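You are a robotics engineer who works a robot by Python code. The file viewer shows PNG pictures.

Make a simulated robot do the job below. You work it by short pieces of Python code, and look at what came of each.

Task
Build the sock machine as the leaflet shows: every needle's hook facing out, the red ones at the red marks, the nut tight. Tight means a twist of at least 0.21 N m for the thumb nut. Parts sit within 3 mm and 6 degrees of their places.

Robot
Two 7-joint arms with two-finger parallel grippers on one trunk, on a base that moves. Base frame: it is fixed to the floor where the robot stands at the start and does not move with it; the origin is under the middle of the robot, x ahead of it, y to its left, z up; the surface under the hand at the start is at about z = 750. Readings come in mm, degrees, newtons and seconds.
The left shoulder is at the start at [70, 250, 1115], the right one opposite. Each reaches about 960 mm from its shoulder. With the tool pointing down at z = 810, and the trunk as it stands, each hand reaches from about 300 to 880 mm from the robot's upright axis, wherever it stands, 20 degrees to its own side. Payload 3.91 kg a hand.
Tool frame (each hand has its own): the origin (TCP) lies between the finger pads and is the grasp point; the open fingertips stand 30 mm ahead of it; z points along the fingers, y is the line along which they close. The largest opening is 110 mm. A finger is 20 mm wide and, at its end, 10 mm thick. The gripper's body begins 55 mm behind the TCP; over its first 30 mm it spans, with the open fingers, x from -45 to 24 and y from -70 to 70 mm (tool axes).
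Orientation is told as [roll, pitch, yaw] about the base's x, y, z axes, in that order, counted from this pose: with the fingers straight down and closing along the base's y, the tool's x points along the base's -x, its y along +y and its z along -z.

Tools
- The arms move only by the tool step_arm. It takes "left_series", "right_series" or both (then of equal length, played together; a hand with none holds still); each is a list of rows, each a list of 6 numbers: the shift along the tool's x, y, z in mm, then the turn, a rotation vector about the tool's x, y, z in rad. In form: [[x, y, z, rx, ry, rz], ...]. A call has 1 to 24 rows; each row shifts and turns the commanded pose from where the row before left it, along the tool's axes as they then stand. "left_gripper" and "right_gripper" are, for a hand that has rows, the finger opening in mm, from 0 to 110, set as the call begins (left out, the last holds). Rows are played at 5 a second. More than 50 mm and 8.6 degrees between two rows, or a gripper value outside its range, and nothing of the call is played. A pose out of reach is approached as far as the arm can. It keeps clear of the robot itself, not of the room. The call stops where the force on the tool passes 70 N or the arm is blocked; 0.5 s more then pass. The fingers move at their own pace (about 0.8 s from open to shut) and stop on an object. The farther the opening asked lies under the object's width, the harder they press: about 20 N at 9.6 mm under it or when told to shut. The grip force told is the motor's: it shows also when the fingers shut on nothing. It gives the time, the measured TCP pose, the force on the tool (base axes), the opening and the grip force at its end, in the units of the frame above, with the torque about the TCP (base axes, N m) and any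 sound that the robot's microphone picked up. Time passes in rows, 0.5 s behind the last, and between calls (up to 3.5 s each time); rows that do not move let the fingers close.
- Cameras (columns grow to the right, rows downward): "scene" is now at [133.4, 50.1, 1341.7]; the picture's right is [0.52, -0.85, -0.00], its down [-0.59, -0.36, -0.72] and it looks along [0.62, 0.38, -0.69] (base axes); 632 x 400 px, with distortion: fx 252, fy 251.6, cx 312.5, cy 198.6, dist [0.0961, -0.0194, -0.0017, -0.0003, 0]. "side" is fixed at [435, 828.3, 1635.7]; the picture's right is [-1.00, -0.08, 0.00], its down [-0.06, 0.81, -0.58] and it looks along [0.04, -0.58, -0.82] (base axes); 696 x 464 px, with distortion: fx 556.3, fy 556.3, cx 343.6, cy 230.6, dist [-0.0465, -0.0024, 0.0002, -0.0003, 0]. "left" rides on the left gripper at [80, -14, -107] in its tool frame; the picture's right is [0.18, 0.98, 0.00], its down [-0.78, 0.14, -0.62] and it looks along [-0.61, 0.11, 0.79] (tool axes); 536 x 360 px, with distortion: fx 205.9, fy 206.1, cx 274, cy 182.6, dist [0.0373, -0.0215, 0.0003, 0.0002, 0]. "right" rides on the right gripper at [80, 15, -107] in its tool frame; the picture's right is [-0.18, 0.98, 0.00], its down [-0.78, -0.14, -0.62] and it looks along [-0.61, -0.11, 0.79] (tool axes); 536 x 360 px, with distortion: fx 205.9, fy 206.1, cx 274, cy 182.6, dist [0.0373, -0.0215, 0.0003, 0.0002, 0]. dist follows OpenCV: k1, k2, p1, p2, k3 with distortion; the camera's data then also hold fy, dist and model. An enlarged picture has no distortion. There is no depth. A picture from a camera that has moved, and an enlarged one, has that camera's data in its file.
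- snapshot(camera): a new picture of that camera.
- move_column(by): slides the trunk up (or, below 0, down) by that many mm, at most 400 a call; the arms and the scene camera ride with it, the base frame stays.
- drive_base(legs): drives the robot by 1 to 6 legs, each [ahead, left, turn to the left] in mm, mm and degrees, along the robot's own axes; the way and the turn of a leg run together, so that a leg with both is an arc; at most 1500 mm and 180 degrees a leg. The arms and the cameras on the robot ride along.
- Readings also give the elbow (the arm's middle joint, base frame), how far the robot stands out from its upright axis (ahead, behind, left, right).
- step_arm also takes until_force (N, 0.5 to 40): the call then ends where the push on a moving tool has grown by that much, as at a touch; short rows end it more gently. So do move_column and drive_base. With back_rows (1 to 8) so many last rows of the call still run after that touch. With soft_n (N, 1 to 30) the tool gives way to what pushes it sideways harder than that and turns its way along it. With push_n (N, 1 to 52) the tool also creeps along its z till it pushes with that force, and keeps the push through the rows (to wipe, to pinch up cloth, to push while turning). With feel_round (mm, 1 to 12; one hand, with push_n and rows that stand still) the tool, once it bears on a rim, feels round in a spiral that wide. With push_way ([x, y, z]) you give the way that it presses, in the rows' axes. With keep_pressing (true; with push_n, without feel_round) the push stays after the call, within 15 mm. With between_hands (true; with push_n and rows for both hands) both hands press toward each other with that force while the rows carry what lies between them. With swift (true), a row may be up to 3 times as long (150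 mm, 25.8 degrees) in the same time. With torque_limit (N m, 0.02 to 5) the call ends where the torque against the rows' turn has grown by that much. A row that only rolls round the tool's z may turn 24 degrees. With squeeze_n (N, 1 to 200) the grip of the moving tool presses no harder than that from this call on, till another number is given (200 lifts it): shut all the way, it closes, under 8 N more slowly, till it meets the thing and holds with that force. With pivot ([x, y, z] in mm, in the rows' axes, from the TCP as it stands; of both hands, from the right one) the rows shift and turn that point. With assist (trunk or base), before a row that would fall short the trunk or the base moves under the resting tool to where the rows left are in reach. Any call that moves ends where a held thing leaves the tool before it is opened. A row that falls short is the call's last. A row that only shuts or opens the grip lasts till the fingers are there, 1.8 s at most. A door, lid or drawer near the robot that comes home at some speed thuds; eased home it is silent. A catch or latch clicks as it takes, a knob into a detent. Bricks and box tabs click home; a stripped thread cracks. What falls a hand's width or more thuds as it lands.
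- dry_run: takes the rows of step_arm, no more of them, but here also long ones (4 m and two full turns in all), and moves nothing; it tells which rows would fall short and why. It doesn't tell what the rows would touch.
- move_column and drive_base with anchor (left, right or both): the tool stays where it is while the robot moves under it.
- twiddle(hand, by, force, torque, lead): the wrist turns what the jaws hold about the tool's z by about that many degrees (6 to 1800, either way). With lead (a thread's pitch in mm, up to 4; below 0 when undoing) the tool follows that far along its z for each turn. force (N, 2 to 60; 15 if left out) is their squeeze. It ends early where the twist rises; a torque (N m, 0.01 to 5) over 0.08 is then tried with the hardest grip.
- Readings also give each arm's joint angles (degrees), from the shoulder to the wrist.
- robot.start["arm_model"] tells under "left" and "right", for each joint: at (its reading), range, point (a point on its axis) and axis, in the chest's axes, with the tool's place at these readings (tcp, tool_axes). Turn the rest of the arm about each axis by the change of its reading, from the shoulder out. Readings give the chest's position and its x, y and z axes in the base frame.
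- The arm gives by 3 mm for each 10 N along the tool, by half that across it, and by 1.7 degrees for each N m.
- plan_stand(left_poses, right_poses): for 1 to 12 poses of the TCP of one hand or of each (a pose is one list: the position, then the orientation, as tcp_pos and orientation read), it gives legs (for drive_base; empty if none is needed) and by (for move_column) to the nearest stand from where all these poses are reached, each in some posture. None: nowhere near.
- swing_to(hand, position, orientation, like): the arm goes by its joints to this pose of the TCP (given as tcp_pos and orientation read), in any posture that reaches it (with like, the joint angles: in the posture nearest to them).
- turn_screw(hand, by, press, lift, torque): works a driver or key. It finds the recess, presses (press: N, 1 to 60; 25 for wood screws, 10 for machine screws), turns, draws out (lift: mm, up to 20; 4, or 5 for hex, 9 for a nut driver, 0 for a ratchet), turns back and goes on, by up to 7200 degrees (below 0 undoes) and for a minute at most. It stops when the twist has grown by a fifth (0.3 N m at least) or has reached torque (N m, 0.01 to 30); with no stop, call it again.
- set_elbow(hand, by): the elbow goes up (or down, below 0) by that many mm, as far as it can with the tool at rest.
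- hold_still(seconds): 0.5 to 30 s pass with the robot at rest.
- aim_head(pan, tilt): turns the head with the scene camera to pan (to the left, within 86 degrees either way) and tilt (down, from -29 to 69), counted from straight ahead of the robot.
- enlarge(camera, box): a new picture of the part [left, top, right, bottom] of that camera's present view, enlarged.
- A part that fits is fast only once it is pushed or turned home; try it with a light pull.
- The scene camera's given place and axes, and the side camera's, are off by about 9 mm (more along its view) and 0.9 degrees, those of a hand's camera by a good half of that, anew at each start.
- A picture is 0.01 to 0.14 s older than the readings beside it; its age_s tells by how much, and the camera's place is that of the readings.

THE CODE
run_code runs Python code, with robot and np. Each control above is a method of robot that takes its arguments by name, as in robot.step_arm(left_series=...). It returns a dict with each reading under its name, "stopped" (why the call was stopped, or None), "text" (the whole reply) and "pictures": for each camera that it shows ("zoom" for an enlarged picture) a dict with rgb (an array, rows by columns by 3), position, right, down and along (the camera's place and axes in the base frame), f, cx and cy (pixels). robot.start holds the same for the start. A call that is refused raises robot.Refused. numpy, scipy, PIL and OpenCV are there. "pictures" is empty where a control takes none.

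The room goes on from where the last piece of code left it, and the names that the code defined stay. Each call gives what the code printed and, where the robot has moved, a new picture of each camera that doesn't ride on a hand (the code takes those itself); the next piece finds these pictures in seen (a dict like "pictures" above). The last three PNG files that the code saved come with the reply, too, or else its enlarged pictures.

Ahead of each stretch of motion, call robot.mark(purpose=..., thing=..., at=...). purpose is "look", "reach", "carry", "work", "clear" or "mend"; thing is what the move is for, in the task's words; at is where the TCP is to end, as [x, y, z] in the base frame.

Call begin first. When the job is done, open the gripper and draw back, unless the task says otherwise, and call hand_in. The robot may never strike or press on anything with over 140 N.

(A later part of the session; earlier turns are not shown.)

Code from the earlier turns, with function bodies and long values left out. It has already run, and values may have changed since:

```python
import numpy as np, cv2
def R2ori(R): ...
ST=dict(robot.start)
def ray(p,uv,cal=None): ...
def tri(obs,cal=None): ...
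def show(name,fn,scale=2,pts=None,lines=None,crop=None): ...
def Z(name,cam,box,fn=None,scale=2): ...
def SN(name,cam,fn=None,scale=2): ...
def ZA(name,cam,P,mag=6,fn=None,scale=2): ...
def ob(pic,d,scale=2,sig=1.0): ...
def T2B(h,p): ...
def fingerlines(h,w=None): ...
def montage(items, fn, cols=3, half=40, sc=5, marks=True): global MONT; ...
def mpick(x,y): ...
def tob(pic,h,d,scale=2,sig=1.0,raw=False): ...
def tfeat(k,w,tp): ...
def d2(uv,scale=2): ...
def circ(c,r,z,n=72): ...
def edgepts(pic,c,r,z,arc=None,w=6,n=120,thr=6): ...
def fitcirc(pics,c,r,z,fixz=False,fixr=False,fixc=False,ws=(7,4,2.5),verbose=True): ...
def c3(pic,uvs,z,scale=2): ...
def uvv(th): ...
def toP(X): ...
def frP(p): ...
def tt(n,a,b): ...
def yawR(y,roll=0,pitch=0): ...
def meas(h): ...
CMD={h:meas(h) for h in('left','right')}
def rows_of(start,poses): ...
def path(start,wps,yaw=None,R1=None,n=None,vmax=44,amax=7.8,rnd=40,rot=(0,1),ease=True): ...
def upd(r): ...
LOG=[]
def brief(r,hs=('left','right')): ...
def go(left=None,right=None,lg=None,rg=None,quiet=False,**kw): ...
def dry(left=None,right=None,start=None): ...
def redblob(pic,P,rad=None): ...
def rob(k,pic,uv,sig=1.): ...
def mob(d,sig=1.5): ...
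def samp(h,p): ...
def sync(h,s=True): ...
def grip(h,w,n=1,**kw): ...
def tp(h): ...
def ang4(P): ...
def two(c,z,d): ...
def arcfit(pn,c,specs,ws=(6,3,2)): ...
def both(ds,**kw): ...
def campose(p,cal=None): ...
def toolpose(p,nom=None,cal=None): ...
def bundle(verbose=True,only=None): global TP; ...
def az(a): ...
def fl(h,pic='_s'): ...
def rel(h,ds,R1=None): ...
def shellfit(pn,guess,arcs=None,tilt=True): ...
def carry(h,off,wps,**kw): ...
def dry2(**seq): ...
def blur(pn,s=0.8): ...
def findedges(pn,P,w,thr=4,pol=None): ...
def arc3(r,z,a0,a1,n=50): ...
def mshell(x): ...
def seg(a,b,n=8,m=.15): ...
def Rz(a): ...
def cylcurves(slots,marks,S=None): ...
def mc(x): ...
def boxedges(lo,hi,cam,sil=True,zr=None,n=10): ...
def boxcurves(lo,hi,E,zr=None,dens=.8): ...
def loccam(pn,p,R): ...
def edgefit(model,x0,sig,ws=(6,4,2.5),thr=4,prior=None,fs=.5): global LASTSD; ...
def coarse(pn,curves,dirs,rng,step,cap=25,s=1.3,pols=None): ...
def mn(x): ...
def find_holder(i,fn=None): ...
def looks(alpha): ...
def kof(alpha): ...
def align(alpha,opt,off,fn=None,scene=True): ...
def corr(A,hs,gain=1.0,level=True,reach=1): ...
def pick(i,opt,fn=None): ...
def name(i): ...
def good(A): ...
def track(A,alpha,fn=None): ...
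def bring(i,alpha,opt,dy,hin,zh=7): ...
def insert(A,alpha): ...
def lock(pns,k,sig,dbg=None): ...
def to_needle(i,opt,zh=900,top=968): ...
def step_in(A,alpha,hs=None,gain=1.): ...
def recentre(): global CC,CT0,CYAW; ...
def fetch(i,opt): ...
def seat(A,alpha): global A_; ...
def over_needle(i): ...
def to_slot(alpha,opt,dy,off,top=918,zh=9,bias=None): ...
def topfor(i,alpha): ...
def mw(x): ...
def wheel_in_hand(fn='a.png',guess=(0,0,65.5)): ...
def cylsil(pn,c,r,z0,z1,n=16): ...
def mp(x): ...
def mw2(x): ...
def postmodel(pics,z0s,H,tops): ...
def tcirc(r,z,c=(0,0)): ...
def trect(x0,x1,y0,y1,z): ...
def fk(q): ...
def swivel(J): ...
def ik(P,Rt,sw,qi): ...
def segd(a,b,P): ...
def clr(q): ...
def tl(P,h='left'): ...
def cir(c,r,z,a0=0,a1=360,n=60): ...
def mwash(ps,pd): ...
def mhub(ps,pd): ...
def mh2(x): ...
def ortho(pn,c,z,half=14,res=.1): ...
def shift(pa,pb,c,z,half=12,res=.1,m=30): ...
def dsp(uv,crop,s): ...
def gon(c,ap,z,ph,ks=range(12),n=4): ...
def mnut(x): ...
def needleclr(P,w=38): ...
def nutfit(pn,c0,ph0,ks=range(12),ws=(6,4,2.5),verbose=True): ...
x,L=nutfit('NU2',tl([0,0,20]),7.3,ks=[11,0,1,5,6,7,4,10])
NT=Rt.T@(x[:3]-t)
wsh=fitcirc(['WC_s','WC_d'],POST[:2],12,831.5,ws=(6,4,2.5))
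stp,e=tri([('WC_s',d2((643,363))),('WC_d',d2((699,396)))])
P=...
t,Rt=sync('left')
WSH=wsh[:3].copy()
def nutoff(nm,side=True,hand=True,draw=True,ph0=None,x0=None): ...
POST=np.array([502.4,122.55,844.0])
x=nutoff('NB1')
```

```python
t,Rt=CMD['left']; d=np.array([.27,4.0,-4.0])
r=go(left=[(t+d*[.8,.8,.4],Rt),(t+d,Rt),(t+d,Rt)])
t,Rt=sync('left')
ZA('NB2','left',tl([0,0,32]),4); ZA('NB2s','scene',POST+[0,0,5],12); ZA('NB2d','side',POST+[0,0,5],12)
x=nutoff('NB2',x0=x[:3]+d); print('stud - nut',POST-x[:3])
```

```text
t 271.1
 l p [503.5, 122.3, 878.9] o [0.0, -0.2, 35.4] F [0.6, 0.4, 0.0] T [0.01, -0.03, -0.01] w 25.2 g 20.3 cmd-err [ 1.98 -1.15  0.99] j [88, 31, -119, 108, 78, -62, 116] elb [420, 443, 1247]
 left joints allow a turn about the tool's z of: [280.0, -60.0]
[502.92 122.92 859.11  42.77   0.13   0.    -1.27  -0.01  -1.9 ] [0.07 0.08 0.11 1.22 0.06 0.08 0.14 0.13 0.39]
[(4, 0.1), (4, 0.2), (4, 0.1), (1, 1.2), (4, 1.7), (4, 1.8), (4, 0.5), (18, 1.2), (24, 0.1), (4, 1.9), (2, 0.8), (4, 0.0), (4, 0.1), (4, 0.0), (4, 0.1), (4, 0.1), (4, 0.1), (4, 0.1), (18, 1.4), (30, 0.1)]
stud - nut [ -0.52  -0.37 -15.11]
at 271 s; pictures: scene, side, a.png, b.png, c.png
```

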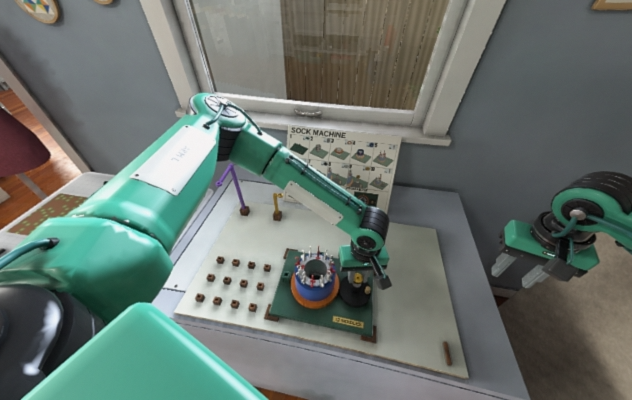

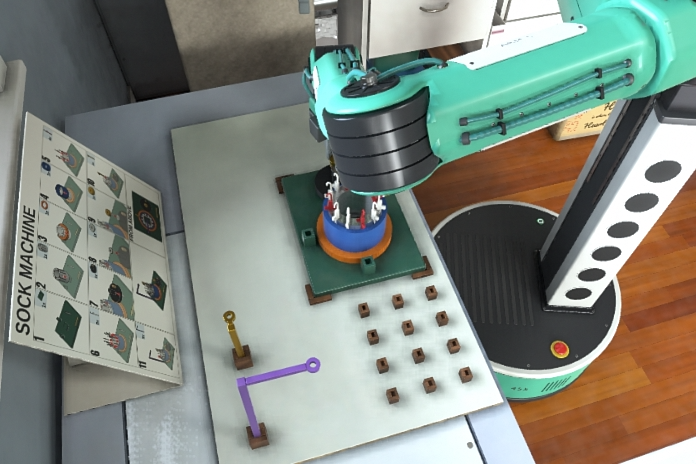

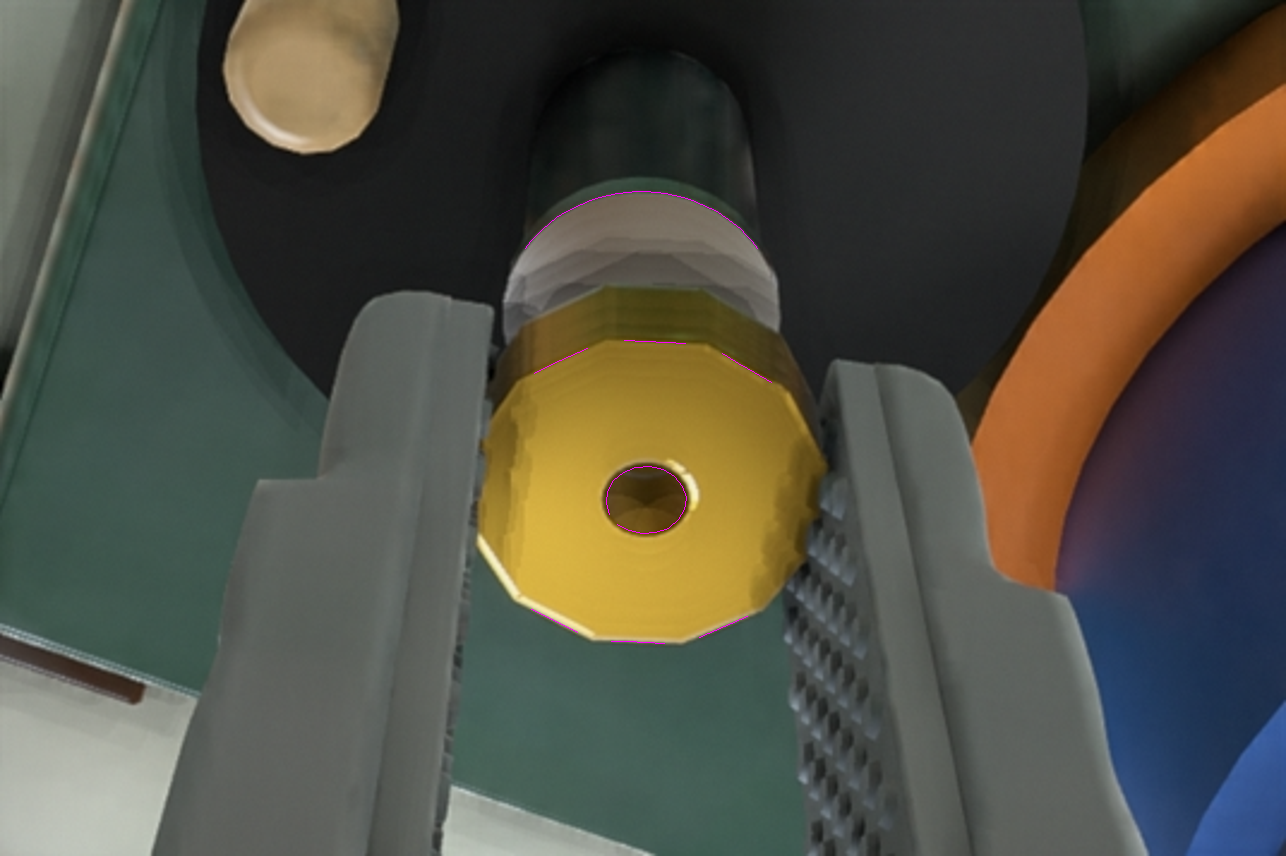

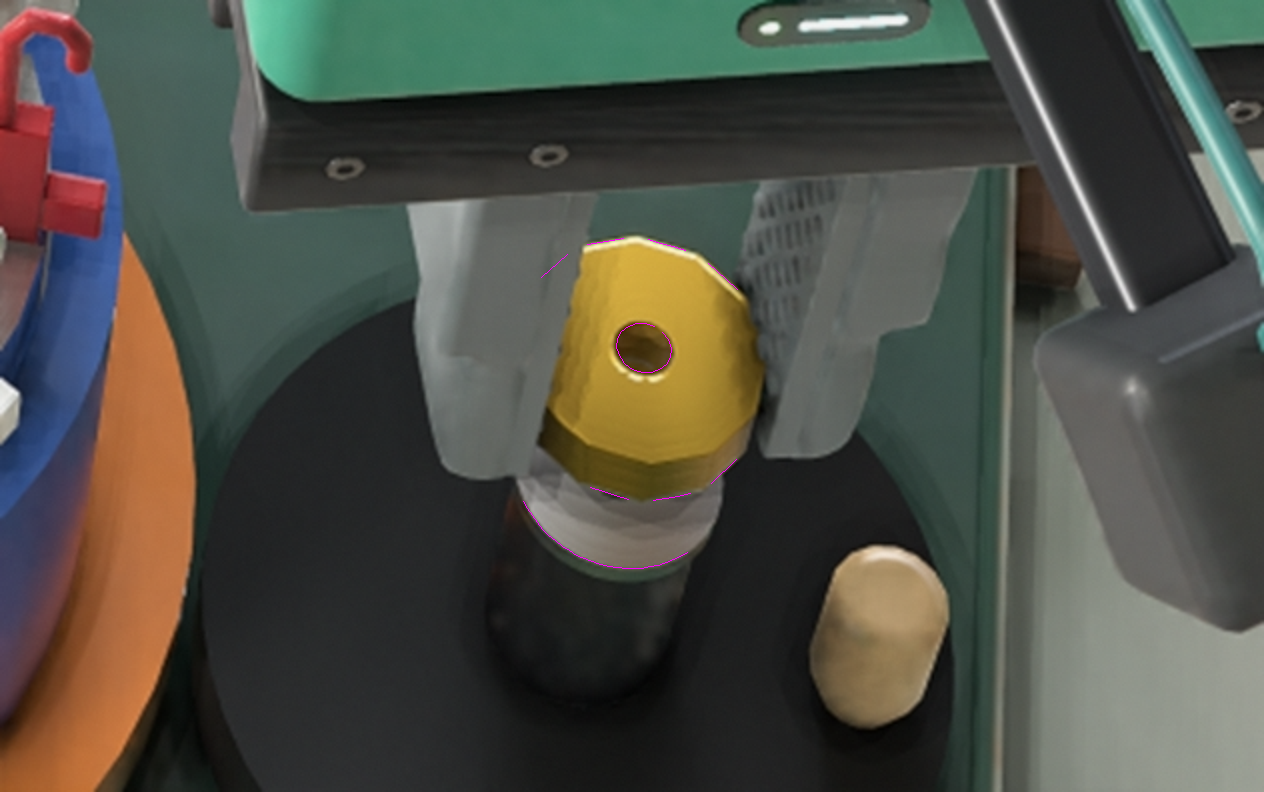

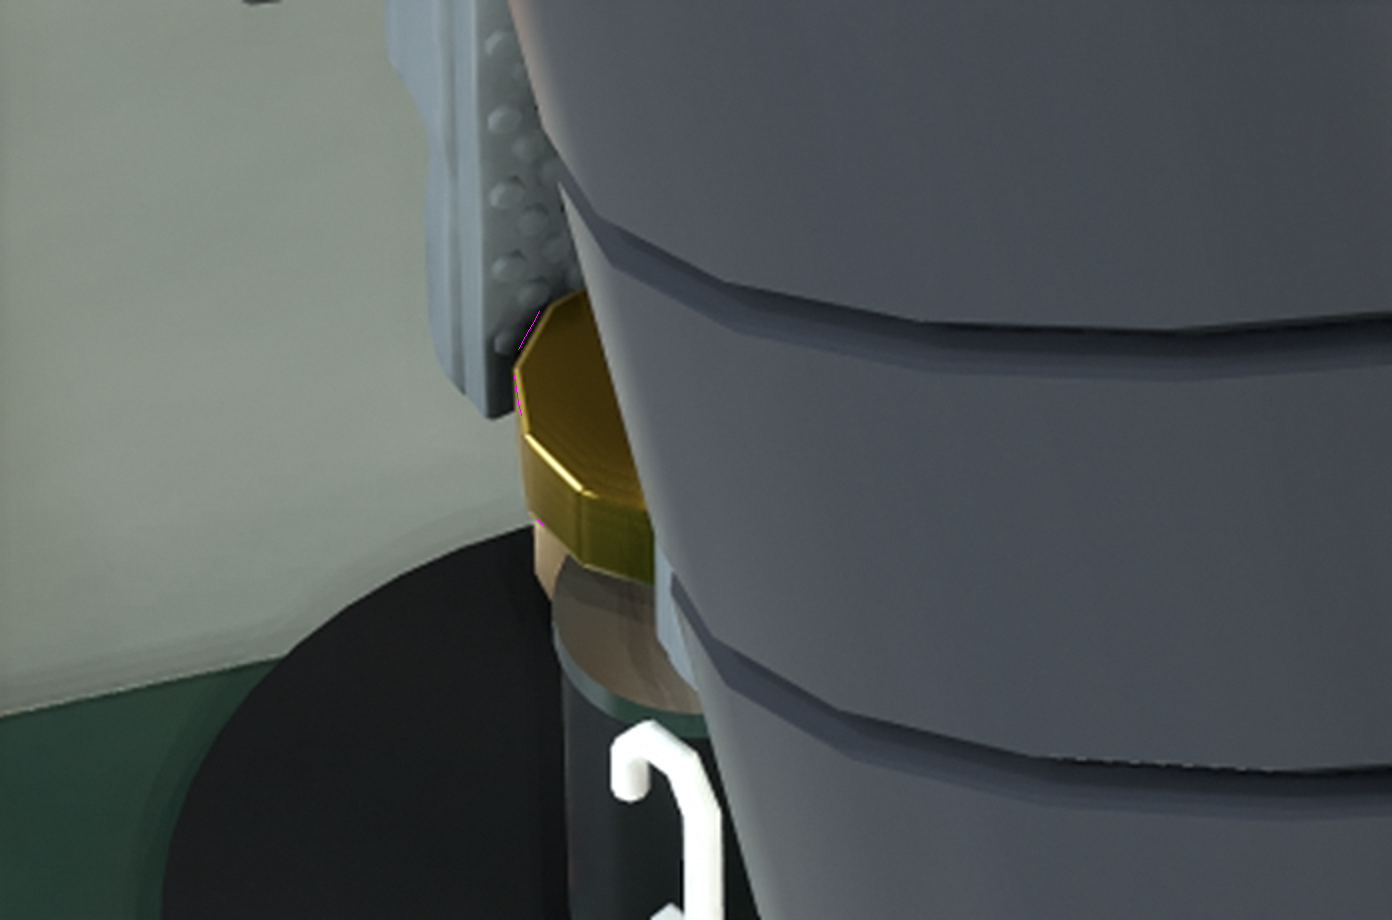

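```python
t,Rt=CMD['left']; d=np.array([-.5,-.35,0])
P=[(t+d+[0,0,-z],Rt) for z in (.4,1.2,2,2.8,3.6,4.4,5.2,6,7,8,9,10,11,12,13,14,15)]
r=go(left=P,until_force=4)
print(r['text'])
t,Rt=sync('left')
ZA('NB3','left',tl([0,0,32]),4); ZA('NB3s','scene',POST+[0,0,5],12); ZA('NB3d','side',POST+[0,0,5],12)
dz=r['left_tcp_pos'][2]-878.9
x=nutoff('NB3',x0=x[:3]+d+[0,0,dz]); print('stud - nut',POST-x[:3])
```

```text
t 274.2 STOP stopped in row 13 (left hand): the force on the tool changed by as much as was asked; the commanded pose now lies on the row's line, as far along as the tool got
 l p [503.4, 123.2, 869.4] o [0.0, -0.2, 35.4] F [1.4, -1.6, -1.5] T [-0.06, -0.04, -0.02] w 25.2 g 20.1 cmd-err [2.04 0.57 6.32] j [88, 31, -119, 107, 77, -62, 116] elb [423, 439, 1240]
 left joints allow a turn about the tool's z of: [290.0, -60.0]
 stopped in row 13 (left hand): the force on the tool changed by as much as was asked; the commanded pose now lies on the row's line, as far along as the tool got
time: 274.2
left_tcp_pos: [503.4, 123.2, 869.4]
left_orientation: [0.0, -0.2, 35.4]
left_wrist_force: [1.4, -1.6, -1.5]
left_wrist_torque: [-0.06, -0.04, -0.02]
left_gripper_width: 25.2
left_grasp_force: 20.1
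left_joint angles: [87.5, 30.7, -119.0, 107.2, 77.4, -61.8, 115.7]
left_elbow: [422.7, 439.3, 1240.0]
right_tcp_pos: [588.6, -152.5, 1031.6]
right_orientation: [-0.1, 0.1, 5.1]
right_wrist_force: [0.2, -0.2, -0.1]
right_wrist_torque: [0.01, -0.01, 0.02]
right_gripper_width: 40.3
right_grasp_force: 0.1
right_joint angles: [86.3, 36.8, -91.2, 100.4, -93.7, 87.2, -121.4]
right_elbow: [402.8, -476.0, 1242.1]
left joints allow a turn about the tool's z of: [290.0, -60.0]
trunk travel left (down, up): [-700.0, 240.0]
robot x, y, heading: [-1.5, -1.9, -0.1]
stands out: [641.0, 290.0, 520.0, 544.0]
chest position: [5.7, 1.3, 1264.2]
chest axes: [[1.0, 0.0, -0.0045], [0.0, 1.0, 0.0003], [0.0045, -0.0003, 1.0]]
head pan, tilt: [31.2, 43.3]
stopped in row 13 (left hand): the force on the tool changed by as much as was asked; the commanded pose now lies on the row's line, as far along as the tool got
[502.05 121.51 848.25  42.73   1.54   1.02   0.01   2.49  -0.77] [0.06 0.13 0.17 1.3  0.11 0.16 0.28 0.26 0.73]
[(4, 0.2), (4, 0.7), (4, 0.7), (0, -1), (4, 0.1), (4, 0.2), (4, 0.2), (18, 1.1), (12, 2.2), (4, 0.0), (4, 0.7), (4, 0.2), (4, 0.1), (4, 0.1), (4, 0.1), (4, 3.1), (4, 3.3), (4, 3.2), (17, 1.5), (27, 0.7)]
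stud - nut [ 0.35  1.04 -4.25]
at 274 s; pictures: scene, side, a.png, b.png, c.png
```

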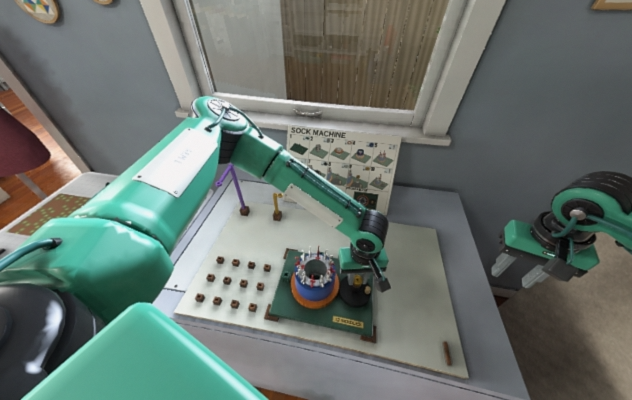

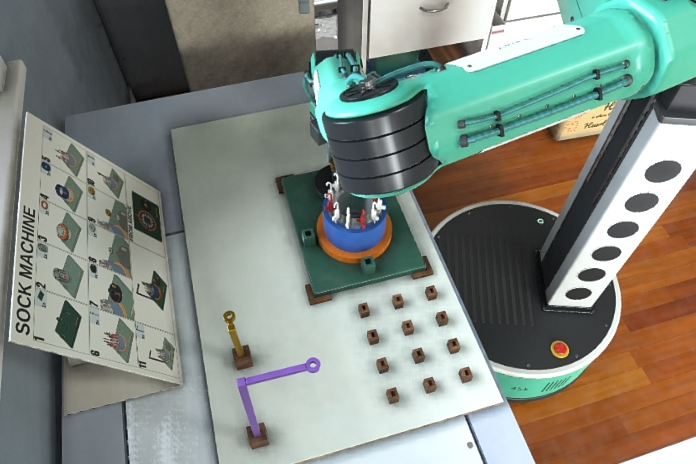

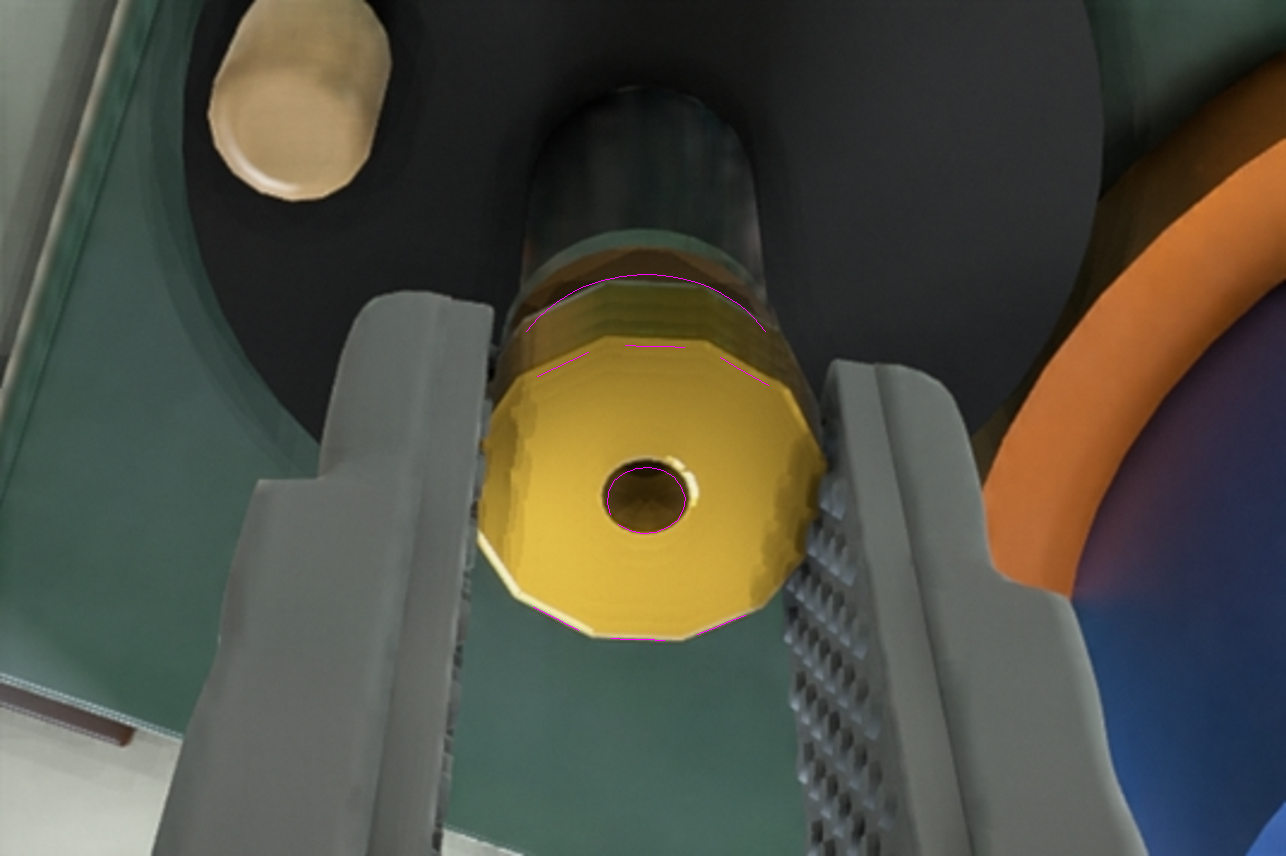

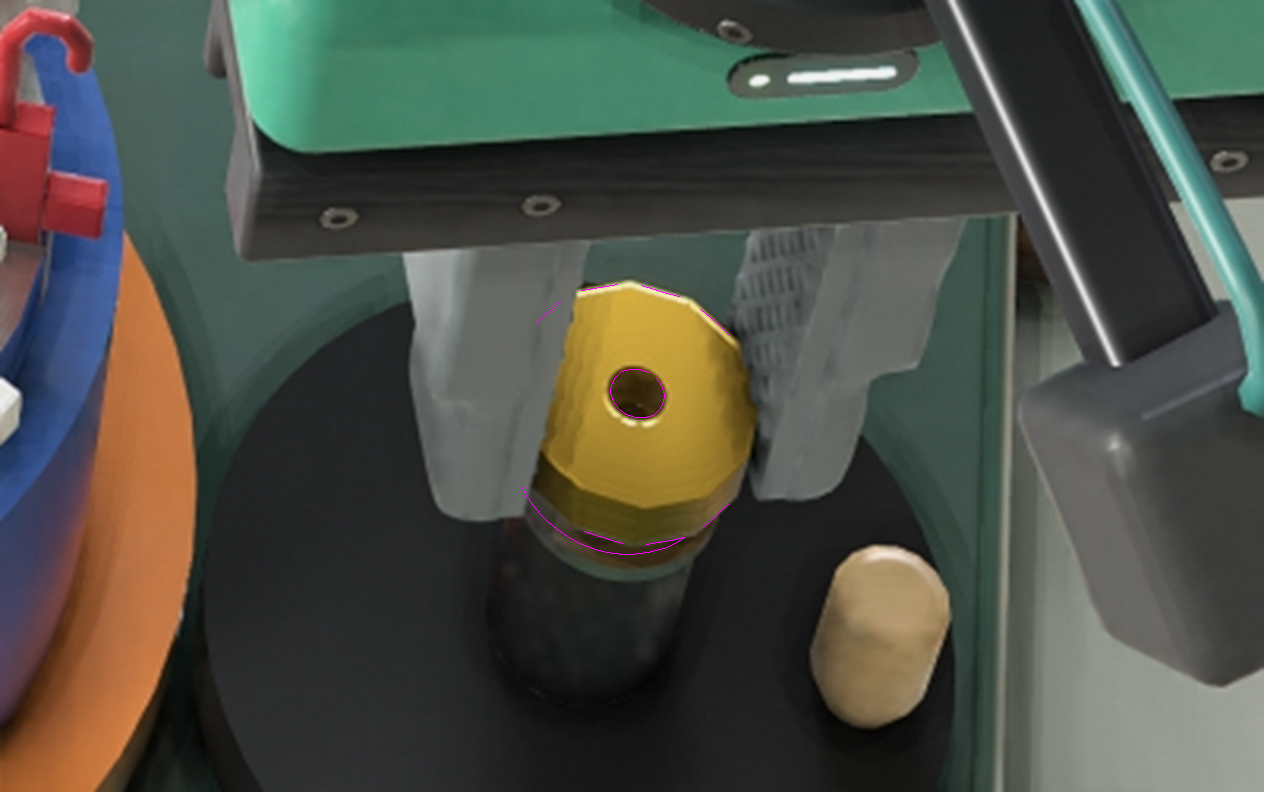

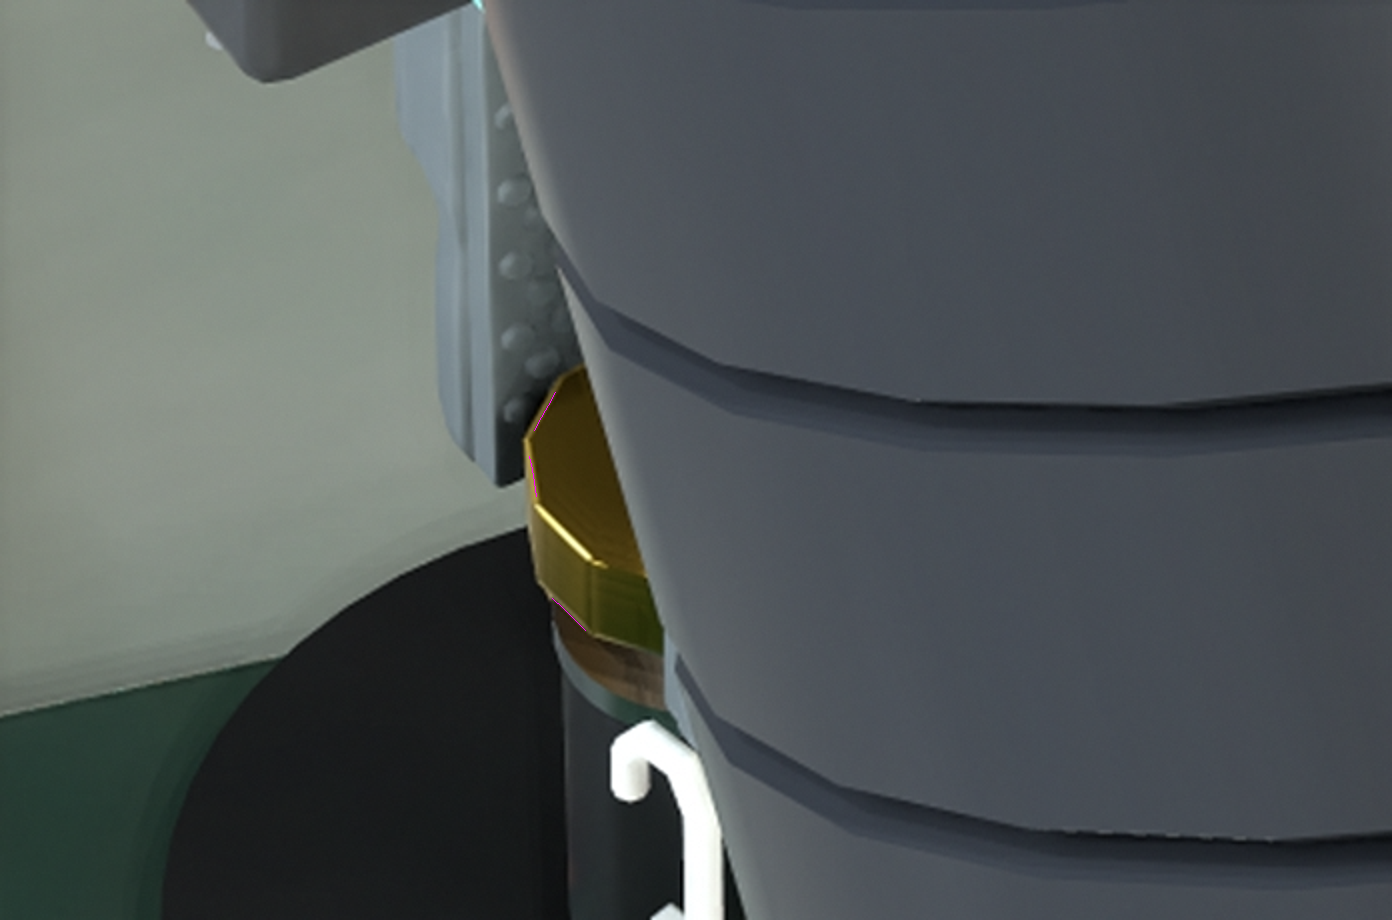

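```python
robot.mark(purpose='work',thing='brass thumb nut',at=[502.4,122.5,865])
r=robot.twiddle(hand='left',by=1800,force=15,torque=0.3,lead=1.0); upd(r); LOG.append(r); print(r['text'])
t,Rt=sync('left'); print(t,R2ori(Rt))
ZA('NB4','left',tl([0,0,28]),4,'a.png',2.4); ZA('NB4s','scene',POST+[0,0,5],12,'b.png'); ZA('NB4d','side',POST+[0,0,5],12,'c.png')
```

```text
time: 340.6
left_tcp_pos: [502.1, 122.7, 867.7]
left_orientation: [0.5, 0.2, 125.5]
left_wrist_force: [-1.0, 0.0, 0.6]
left_mean force: [0.17, -0.07, 0.22]
left_wrist_torque: [-0.01, 0.0, -0.04]
left_gripper_width: 39.3
left_grasp_force: 0.0
left_joint angles: [65.4, 35.7, -91.2, 106.6, 66.5, -80.7, -161.6]
left_elbow: [376.0, 468.5, 1126.8]
right_tcp_pos: [588.4, -152.2, 1031.8]
right_orientation: [-0.1, 0.1, 5.1]
right_wrist_force: [0.2, 0.1, 0.4]
right_mean force: [-0.2, 0.05, 0.06]
right_wrist_torque: [0.0, 0.01, 0.0]
right_gripper_width: 40.3
right_grasp_force: 0.1
right_joint angles: [86.2, 36.8, -91.3, 100.3, -93.8, 87.1, -121.4]
right_elbow: [401.6, -475.3, 1243.2]
trunk travel left (down, up): [-700.0, 240.0]
robot x, y, heading: [-1.5, -1.9, -0.1]
stands out: [640.0, 290.0, 535.0, 544.0]
chest position: [5.2, -0.4, 1266.1]
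chest axes: [[1.0, 0.0, -0.0041], [0.0, 1.0, 0.0], [0.0041, 0.0, 1.0]]
head pan, tilt: [31.2, 43.3]
fingers rolled: 1350.0
strokes: 8
[501.95 122.72 869.11] [  0.67   0.11 125.58]
at 341 s; pictures: scene, side, a.png, b.png, c.png
```

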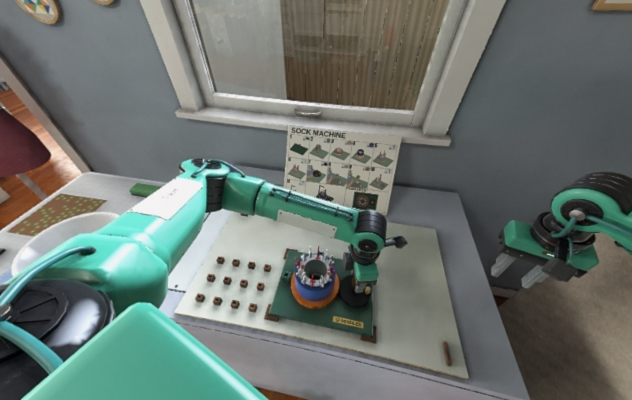

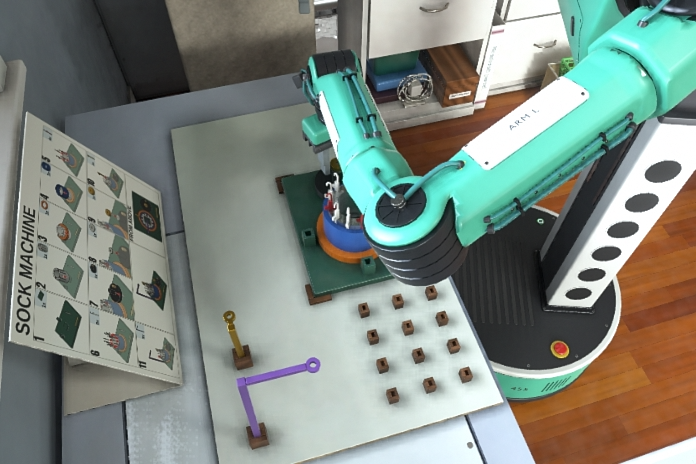

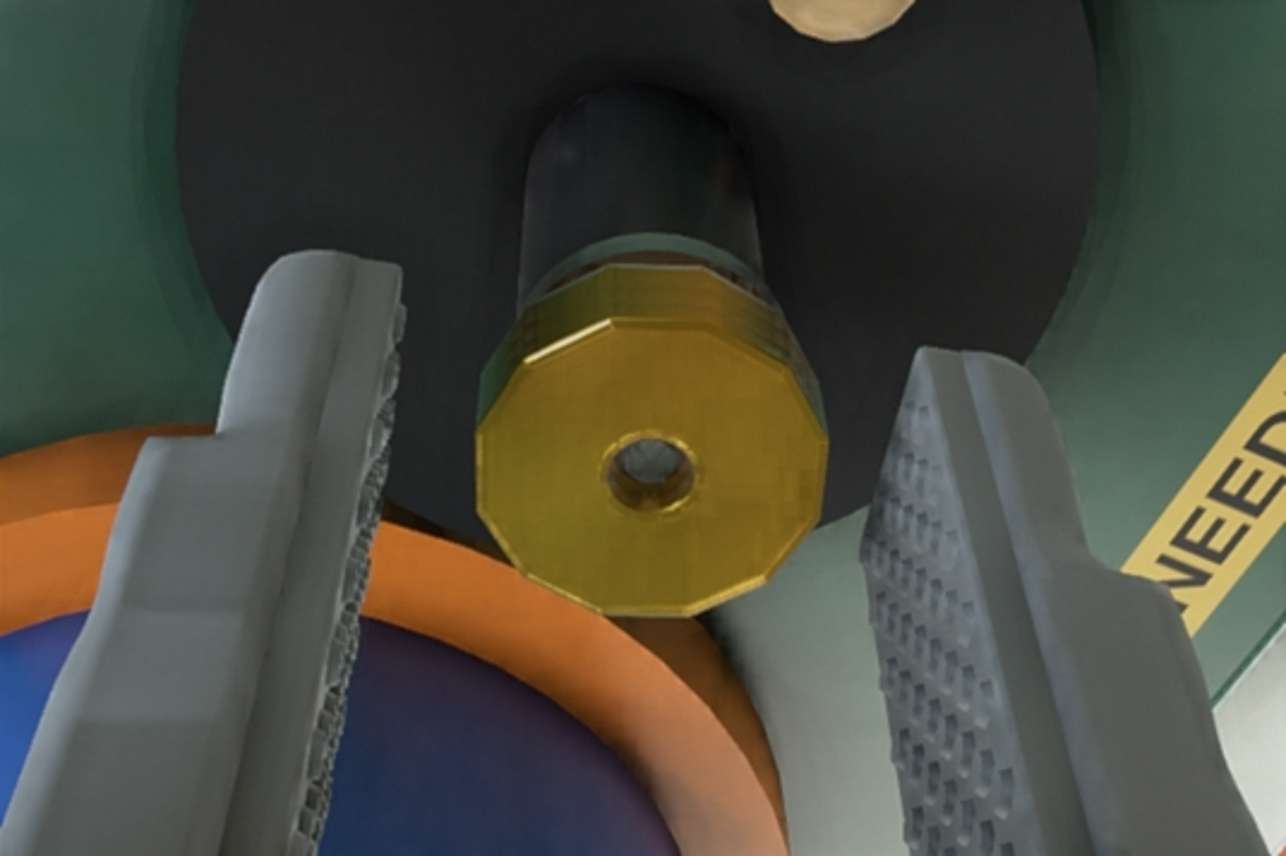

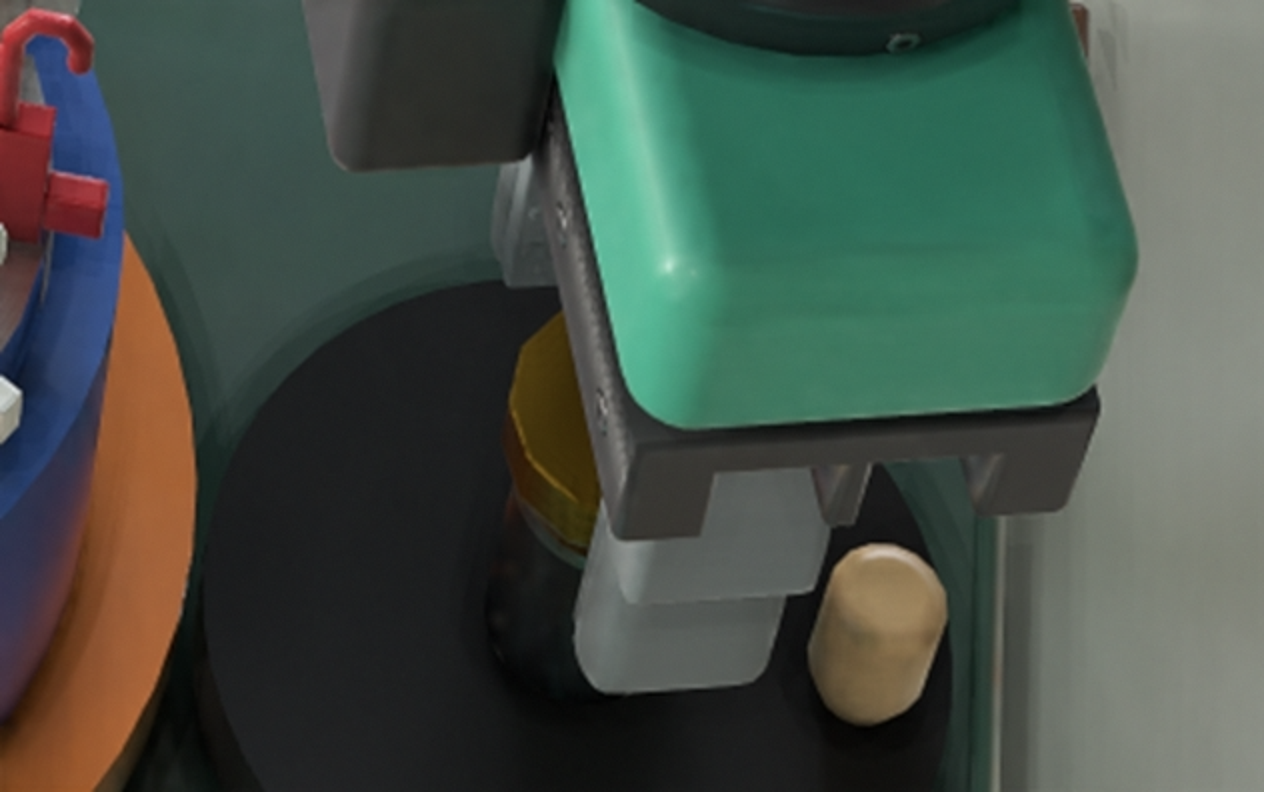

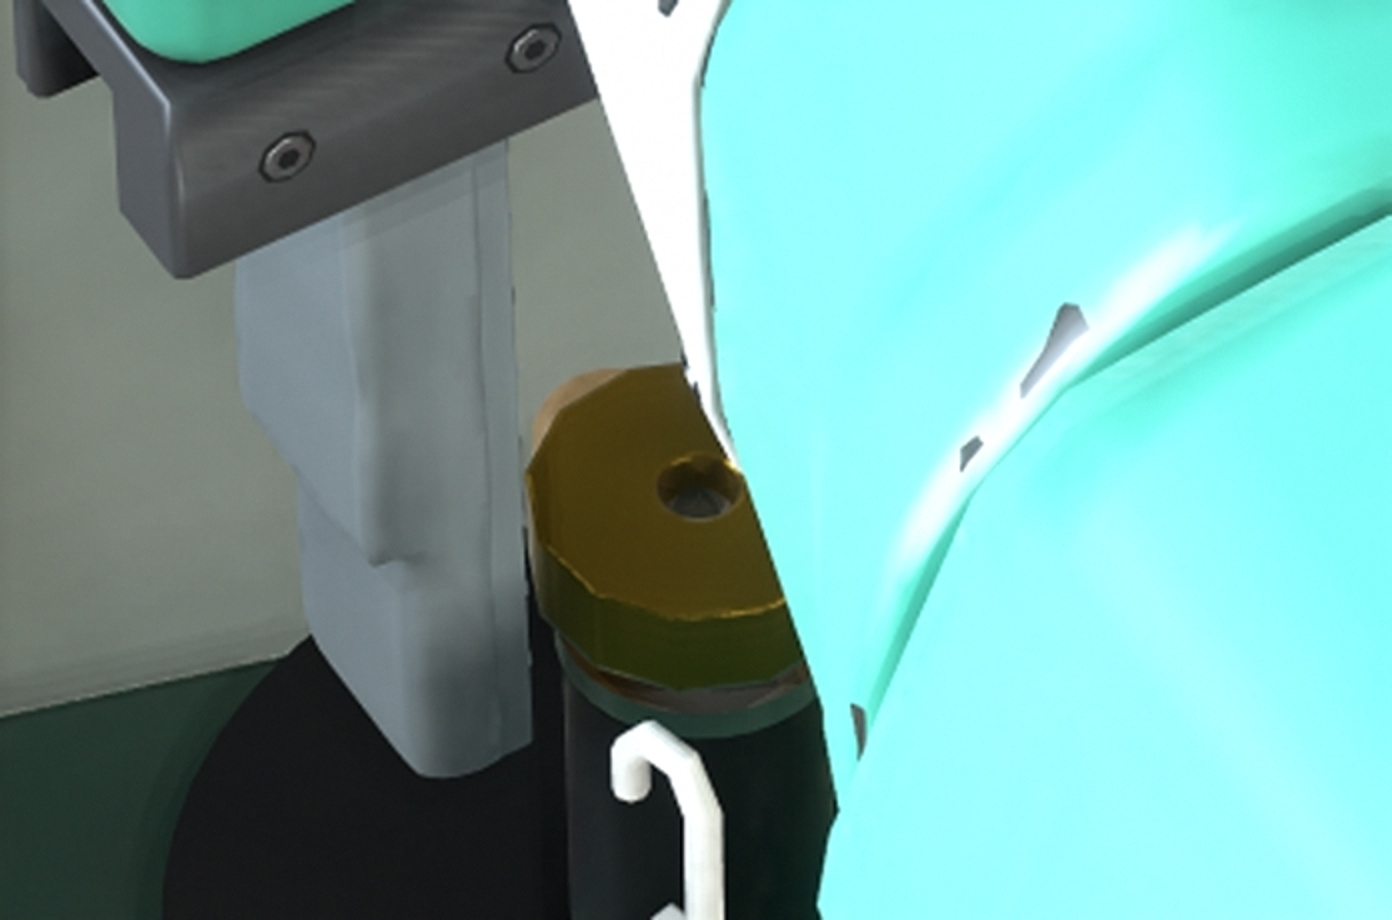

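```python
print(r['stopped'],[k for k in r if k not in ST or k in('fingers rolled','strokes')])
def zon(pn,uv):
    o,d=ray(pn,uv); s=((POST[:2]-o[:2])@d[:2])/(d[:2]@d[:2]); return o+s*d
print('nut top',zon('NB4d',d2((699,486))))
x,L=nutfit('NB4',tl([0,0,22]),125.5+9,ws=(10,6,4,2.5)); print(Rt.T@(x[:3]-t))
```

```text
None ['fingers rolled', 'strokes']
nut top [502.18 122.53 846.08]
[500.58 123.02 846.42 133.51] [(4, 0.2), (4, 0.1), (4, 0.3), (4, 0.1), (4, 0.1), (3, 0.1), (4, 0.9), (4, 0.8), (4, 0.2), (4, 0.2), (4, 0.1), (0, -1)] [0.17 0.15 0.33 1.26]
[-1.08  0.67 22.7 ]
at 341 s; pictures: none, as the robot has not moved
```

```python
r=robot.twiddle(hand='left',by=900,force=15,torque=0.3,lead=1.0); upd(r); LOG.append(r); print(r['stopped']); print(r['text'])
t,Rt=sync('left'); print(t,R2ori(Rt))
ZA('NB5','left',tl([0,0,28]),4,'a.png',2.4); ZA('NB5s','scene',POST+[0,0,5],12,'b.png'); ZA('NB5d','side',POST+[0,0,5],12,'c.png')
```

```text
the twist at the wrist rose to the torque asked for
time: 384.2
left_tcp_pos: [502.4, 121.5, 867.0]
left_orientation: [0.5, 0.0, 151.6]
left_wrist_force: [0.5, -0.1, 0.3]
left_mean force: [0.02, -0.13, -0.35]
left_wrist_torque: [-0.03, 0.01, 0.03]
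left_gripper_width: 40.2
left_grasp_force: 0.0
left_joint angles: [59.7, 35.4, -84.4, 106.6, 63.0, -85.0, -137.3]
left_elbow: [362.5, 464.2, 1097.0]
right_tcp_pos: [588.5, -152.3, 1031.8]
right_orientation: [-0.1, 0.1, 5.1]
right_wrist_force: [0.0, 0.3, -0.4]
right_mean force: [0.02, -0.16, -0.08]
right_wrist_torque: [-0.01, -0.01, -0.02]
right_gripper_width: 40.3
right_grasp_force: 0.1
right_joint angles: [86.2, 36.8, -91.3, 100.3, -93.8, 87.1, -121.4]
right_elbow: [401.6, -475.3, 1243.2]
trunk travel left (down, up): [-701.0, 239.0]
robot x, y, heading: [-1.5, -1.9, -0.1]
stands out: [640.0, 290.0, 536.0, 544.0]
chest position: [5.2, -0.5, 1266.1]
chest axes: [[1.0, 0.0, -0.0041], [0.0, 1.0, 0.0001], [0.0041, -0.0001, 1.0]]
head pan, tilt: [31.2, 43.3]
fingers rolled: 510.0
strokes: 5
stopped: the twist at the wrist rose to the torque asked for
[501.62 121.64 866.21] [  0.42   0.06 151.54]
at 384 s; pictures: scene, side, a.png, b.png, c.png
```

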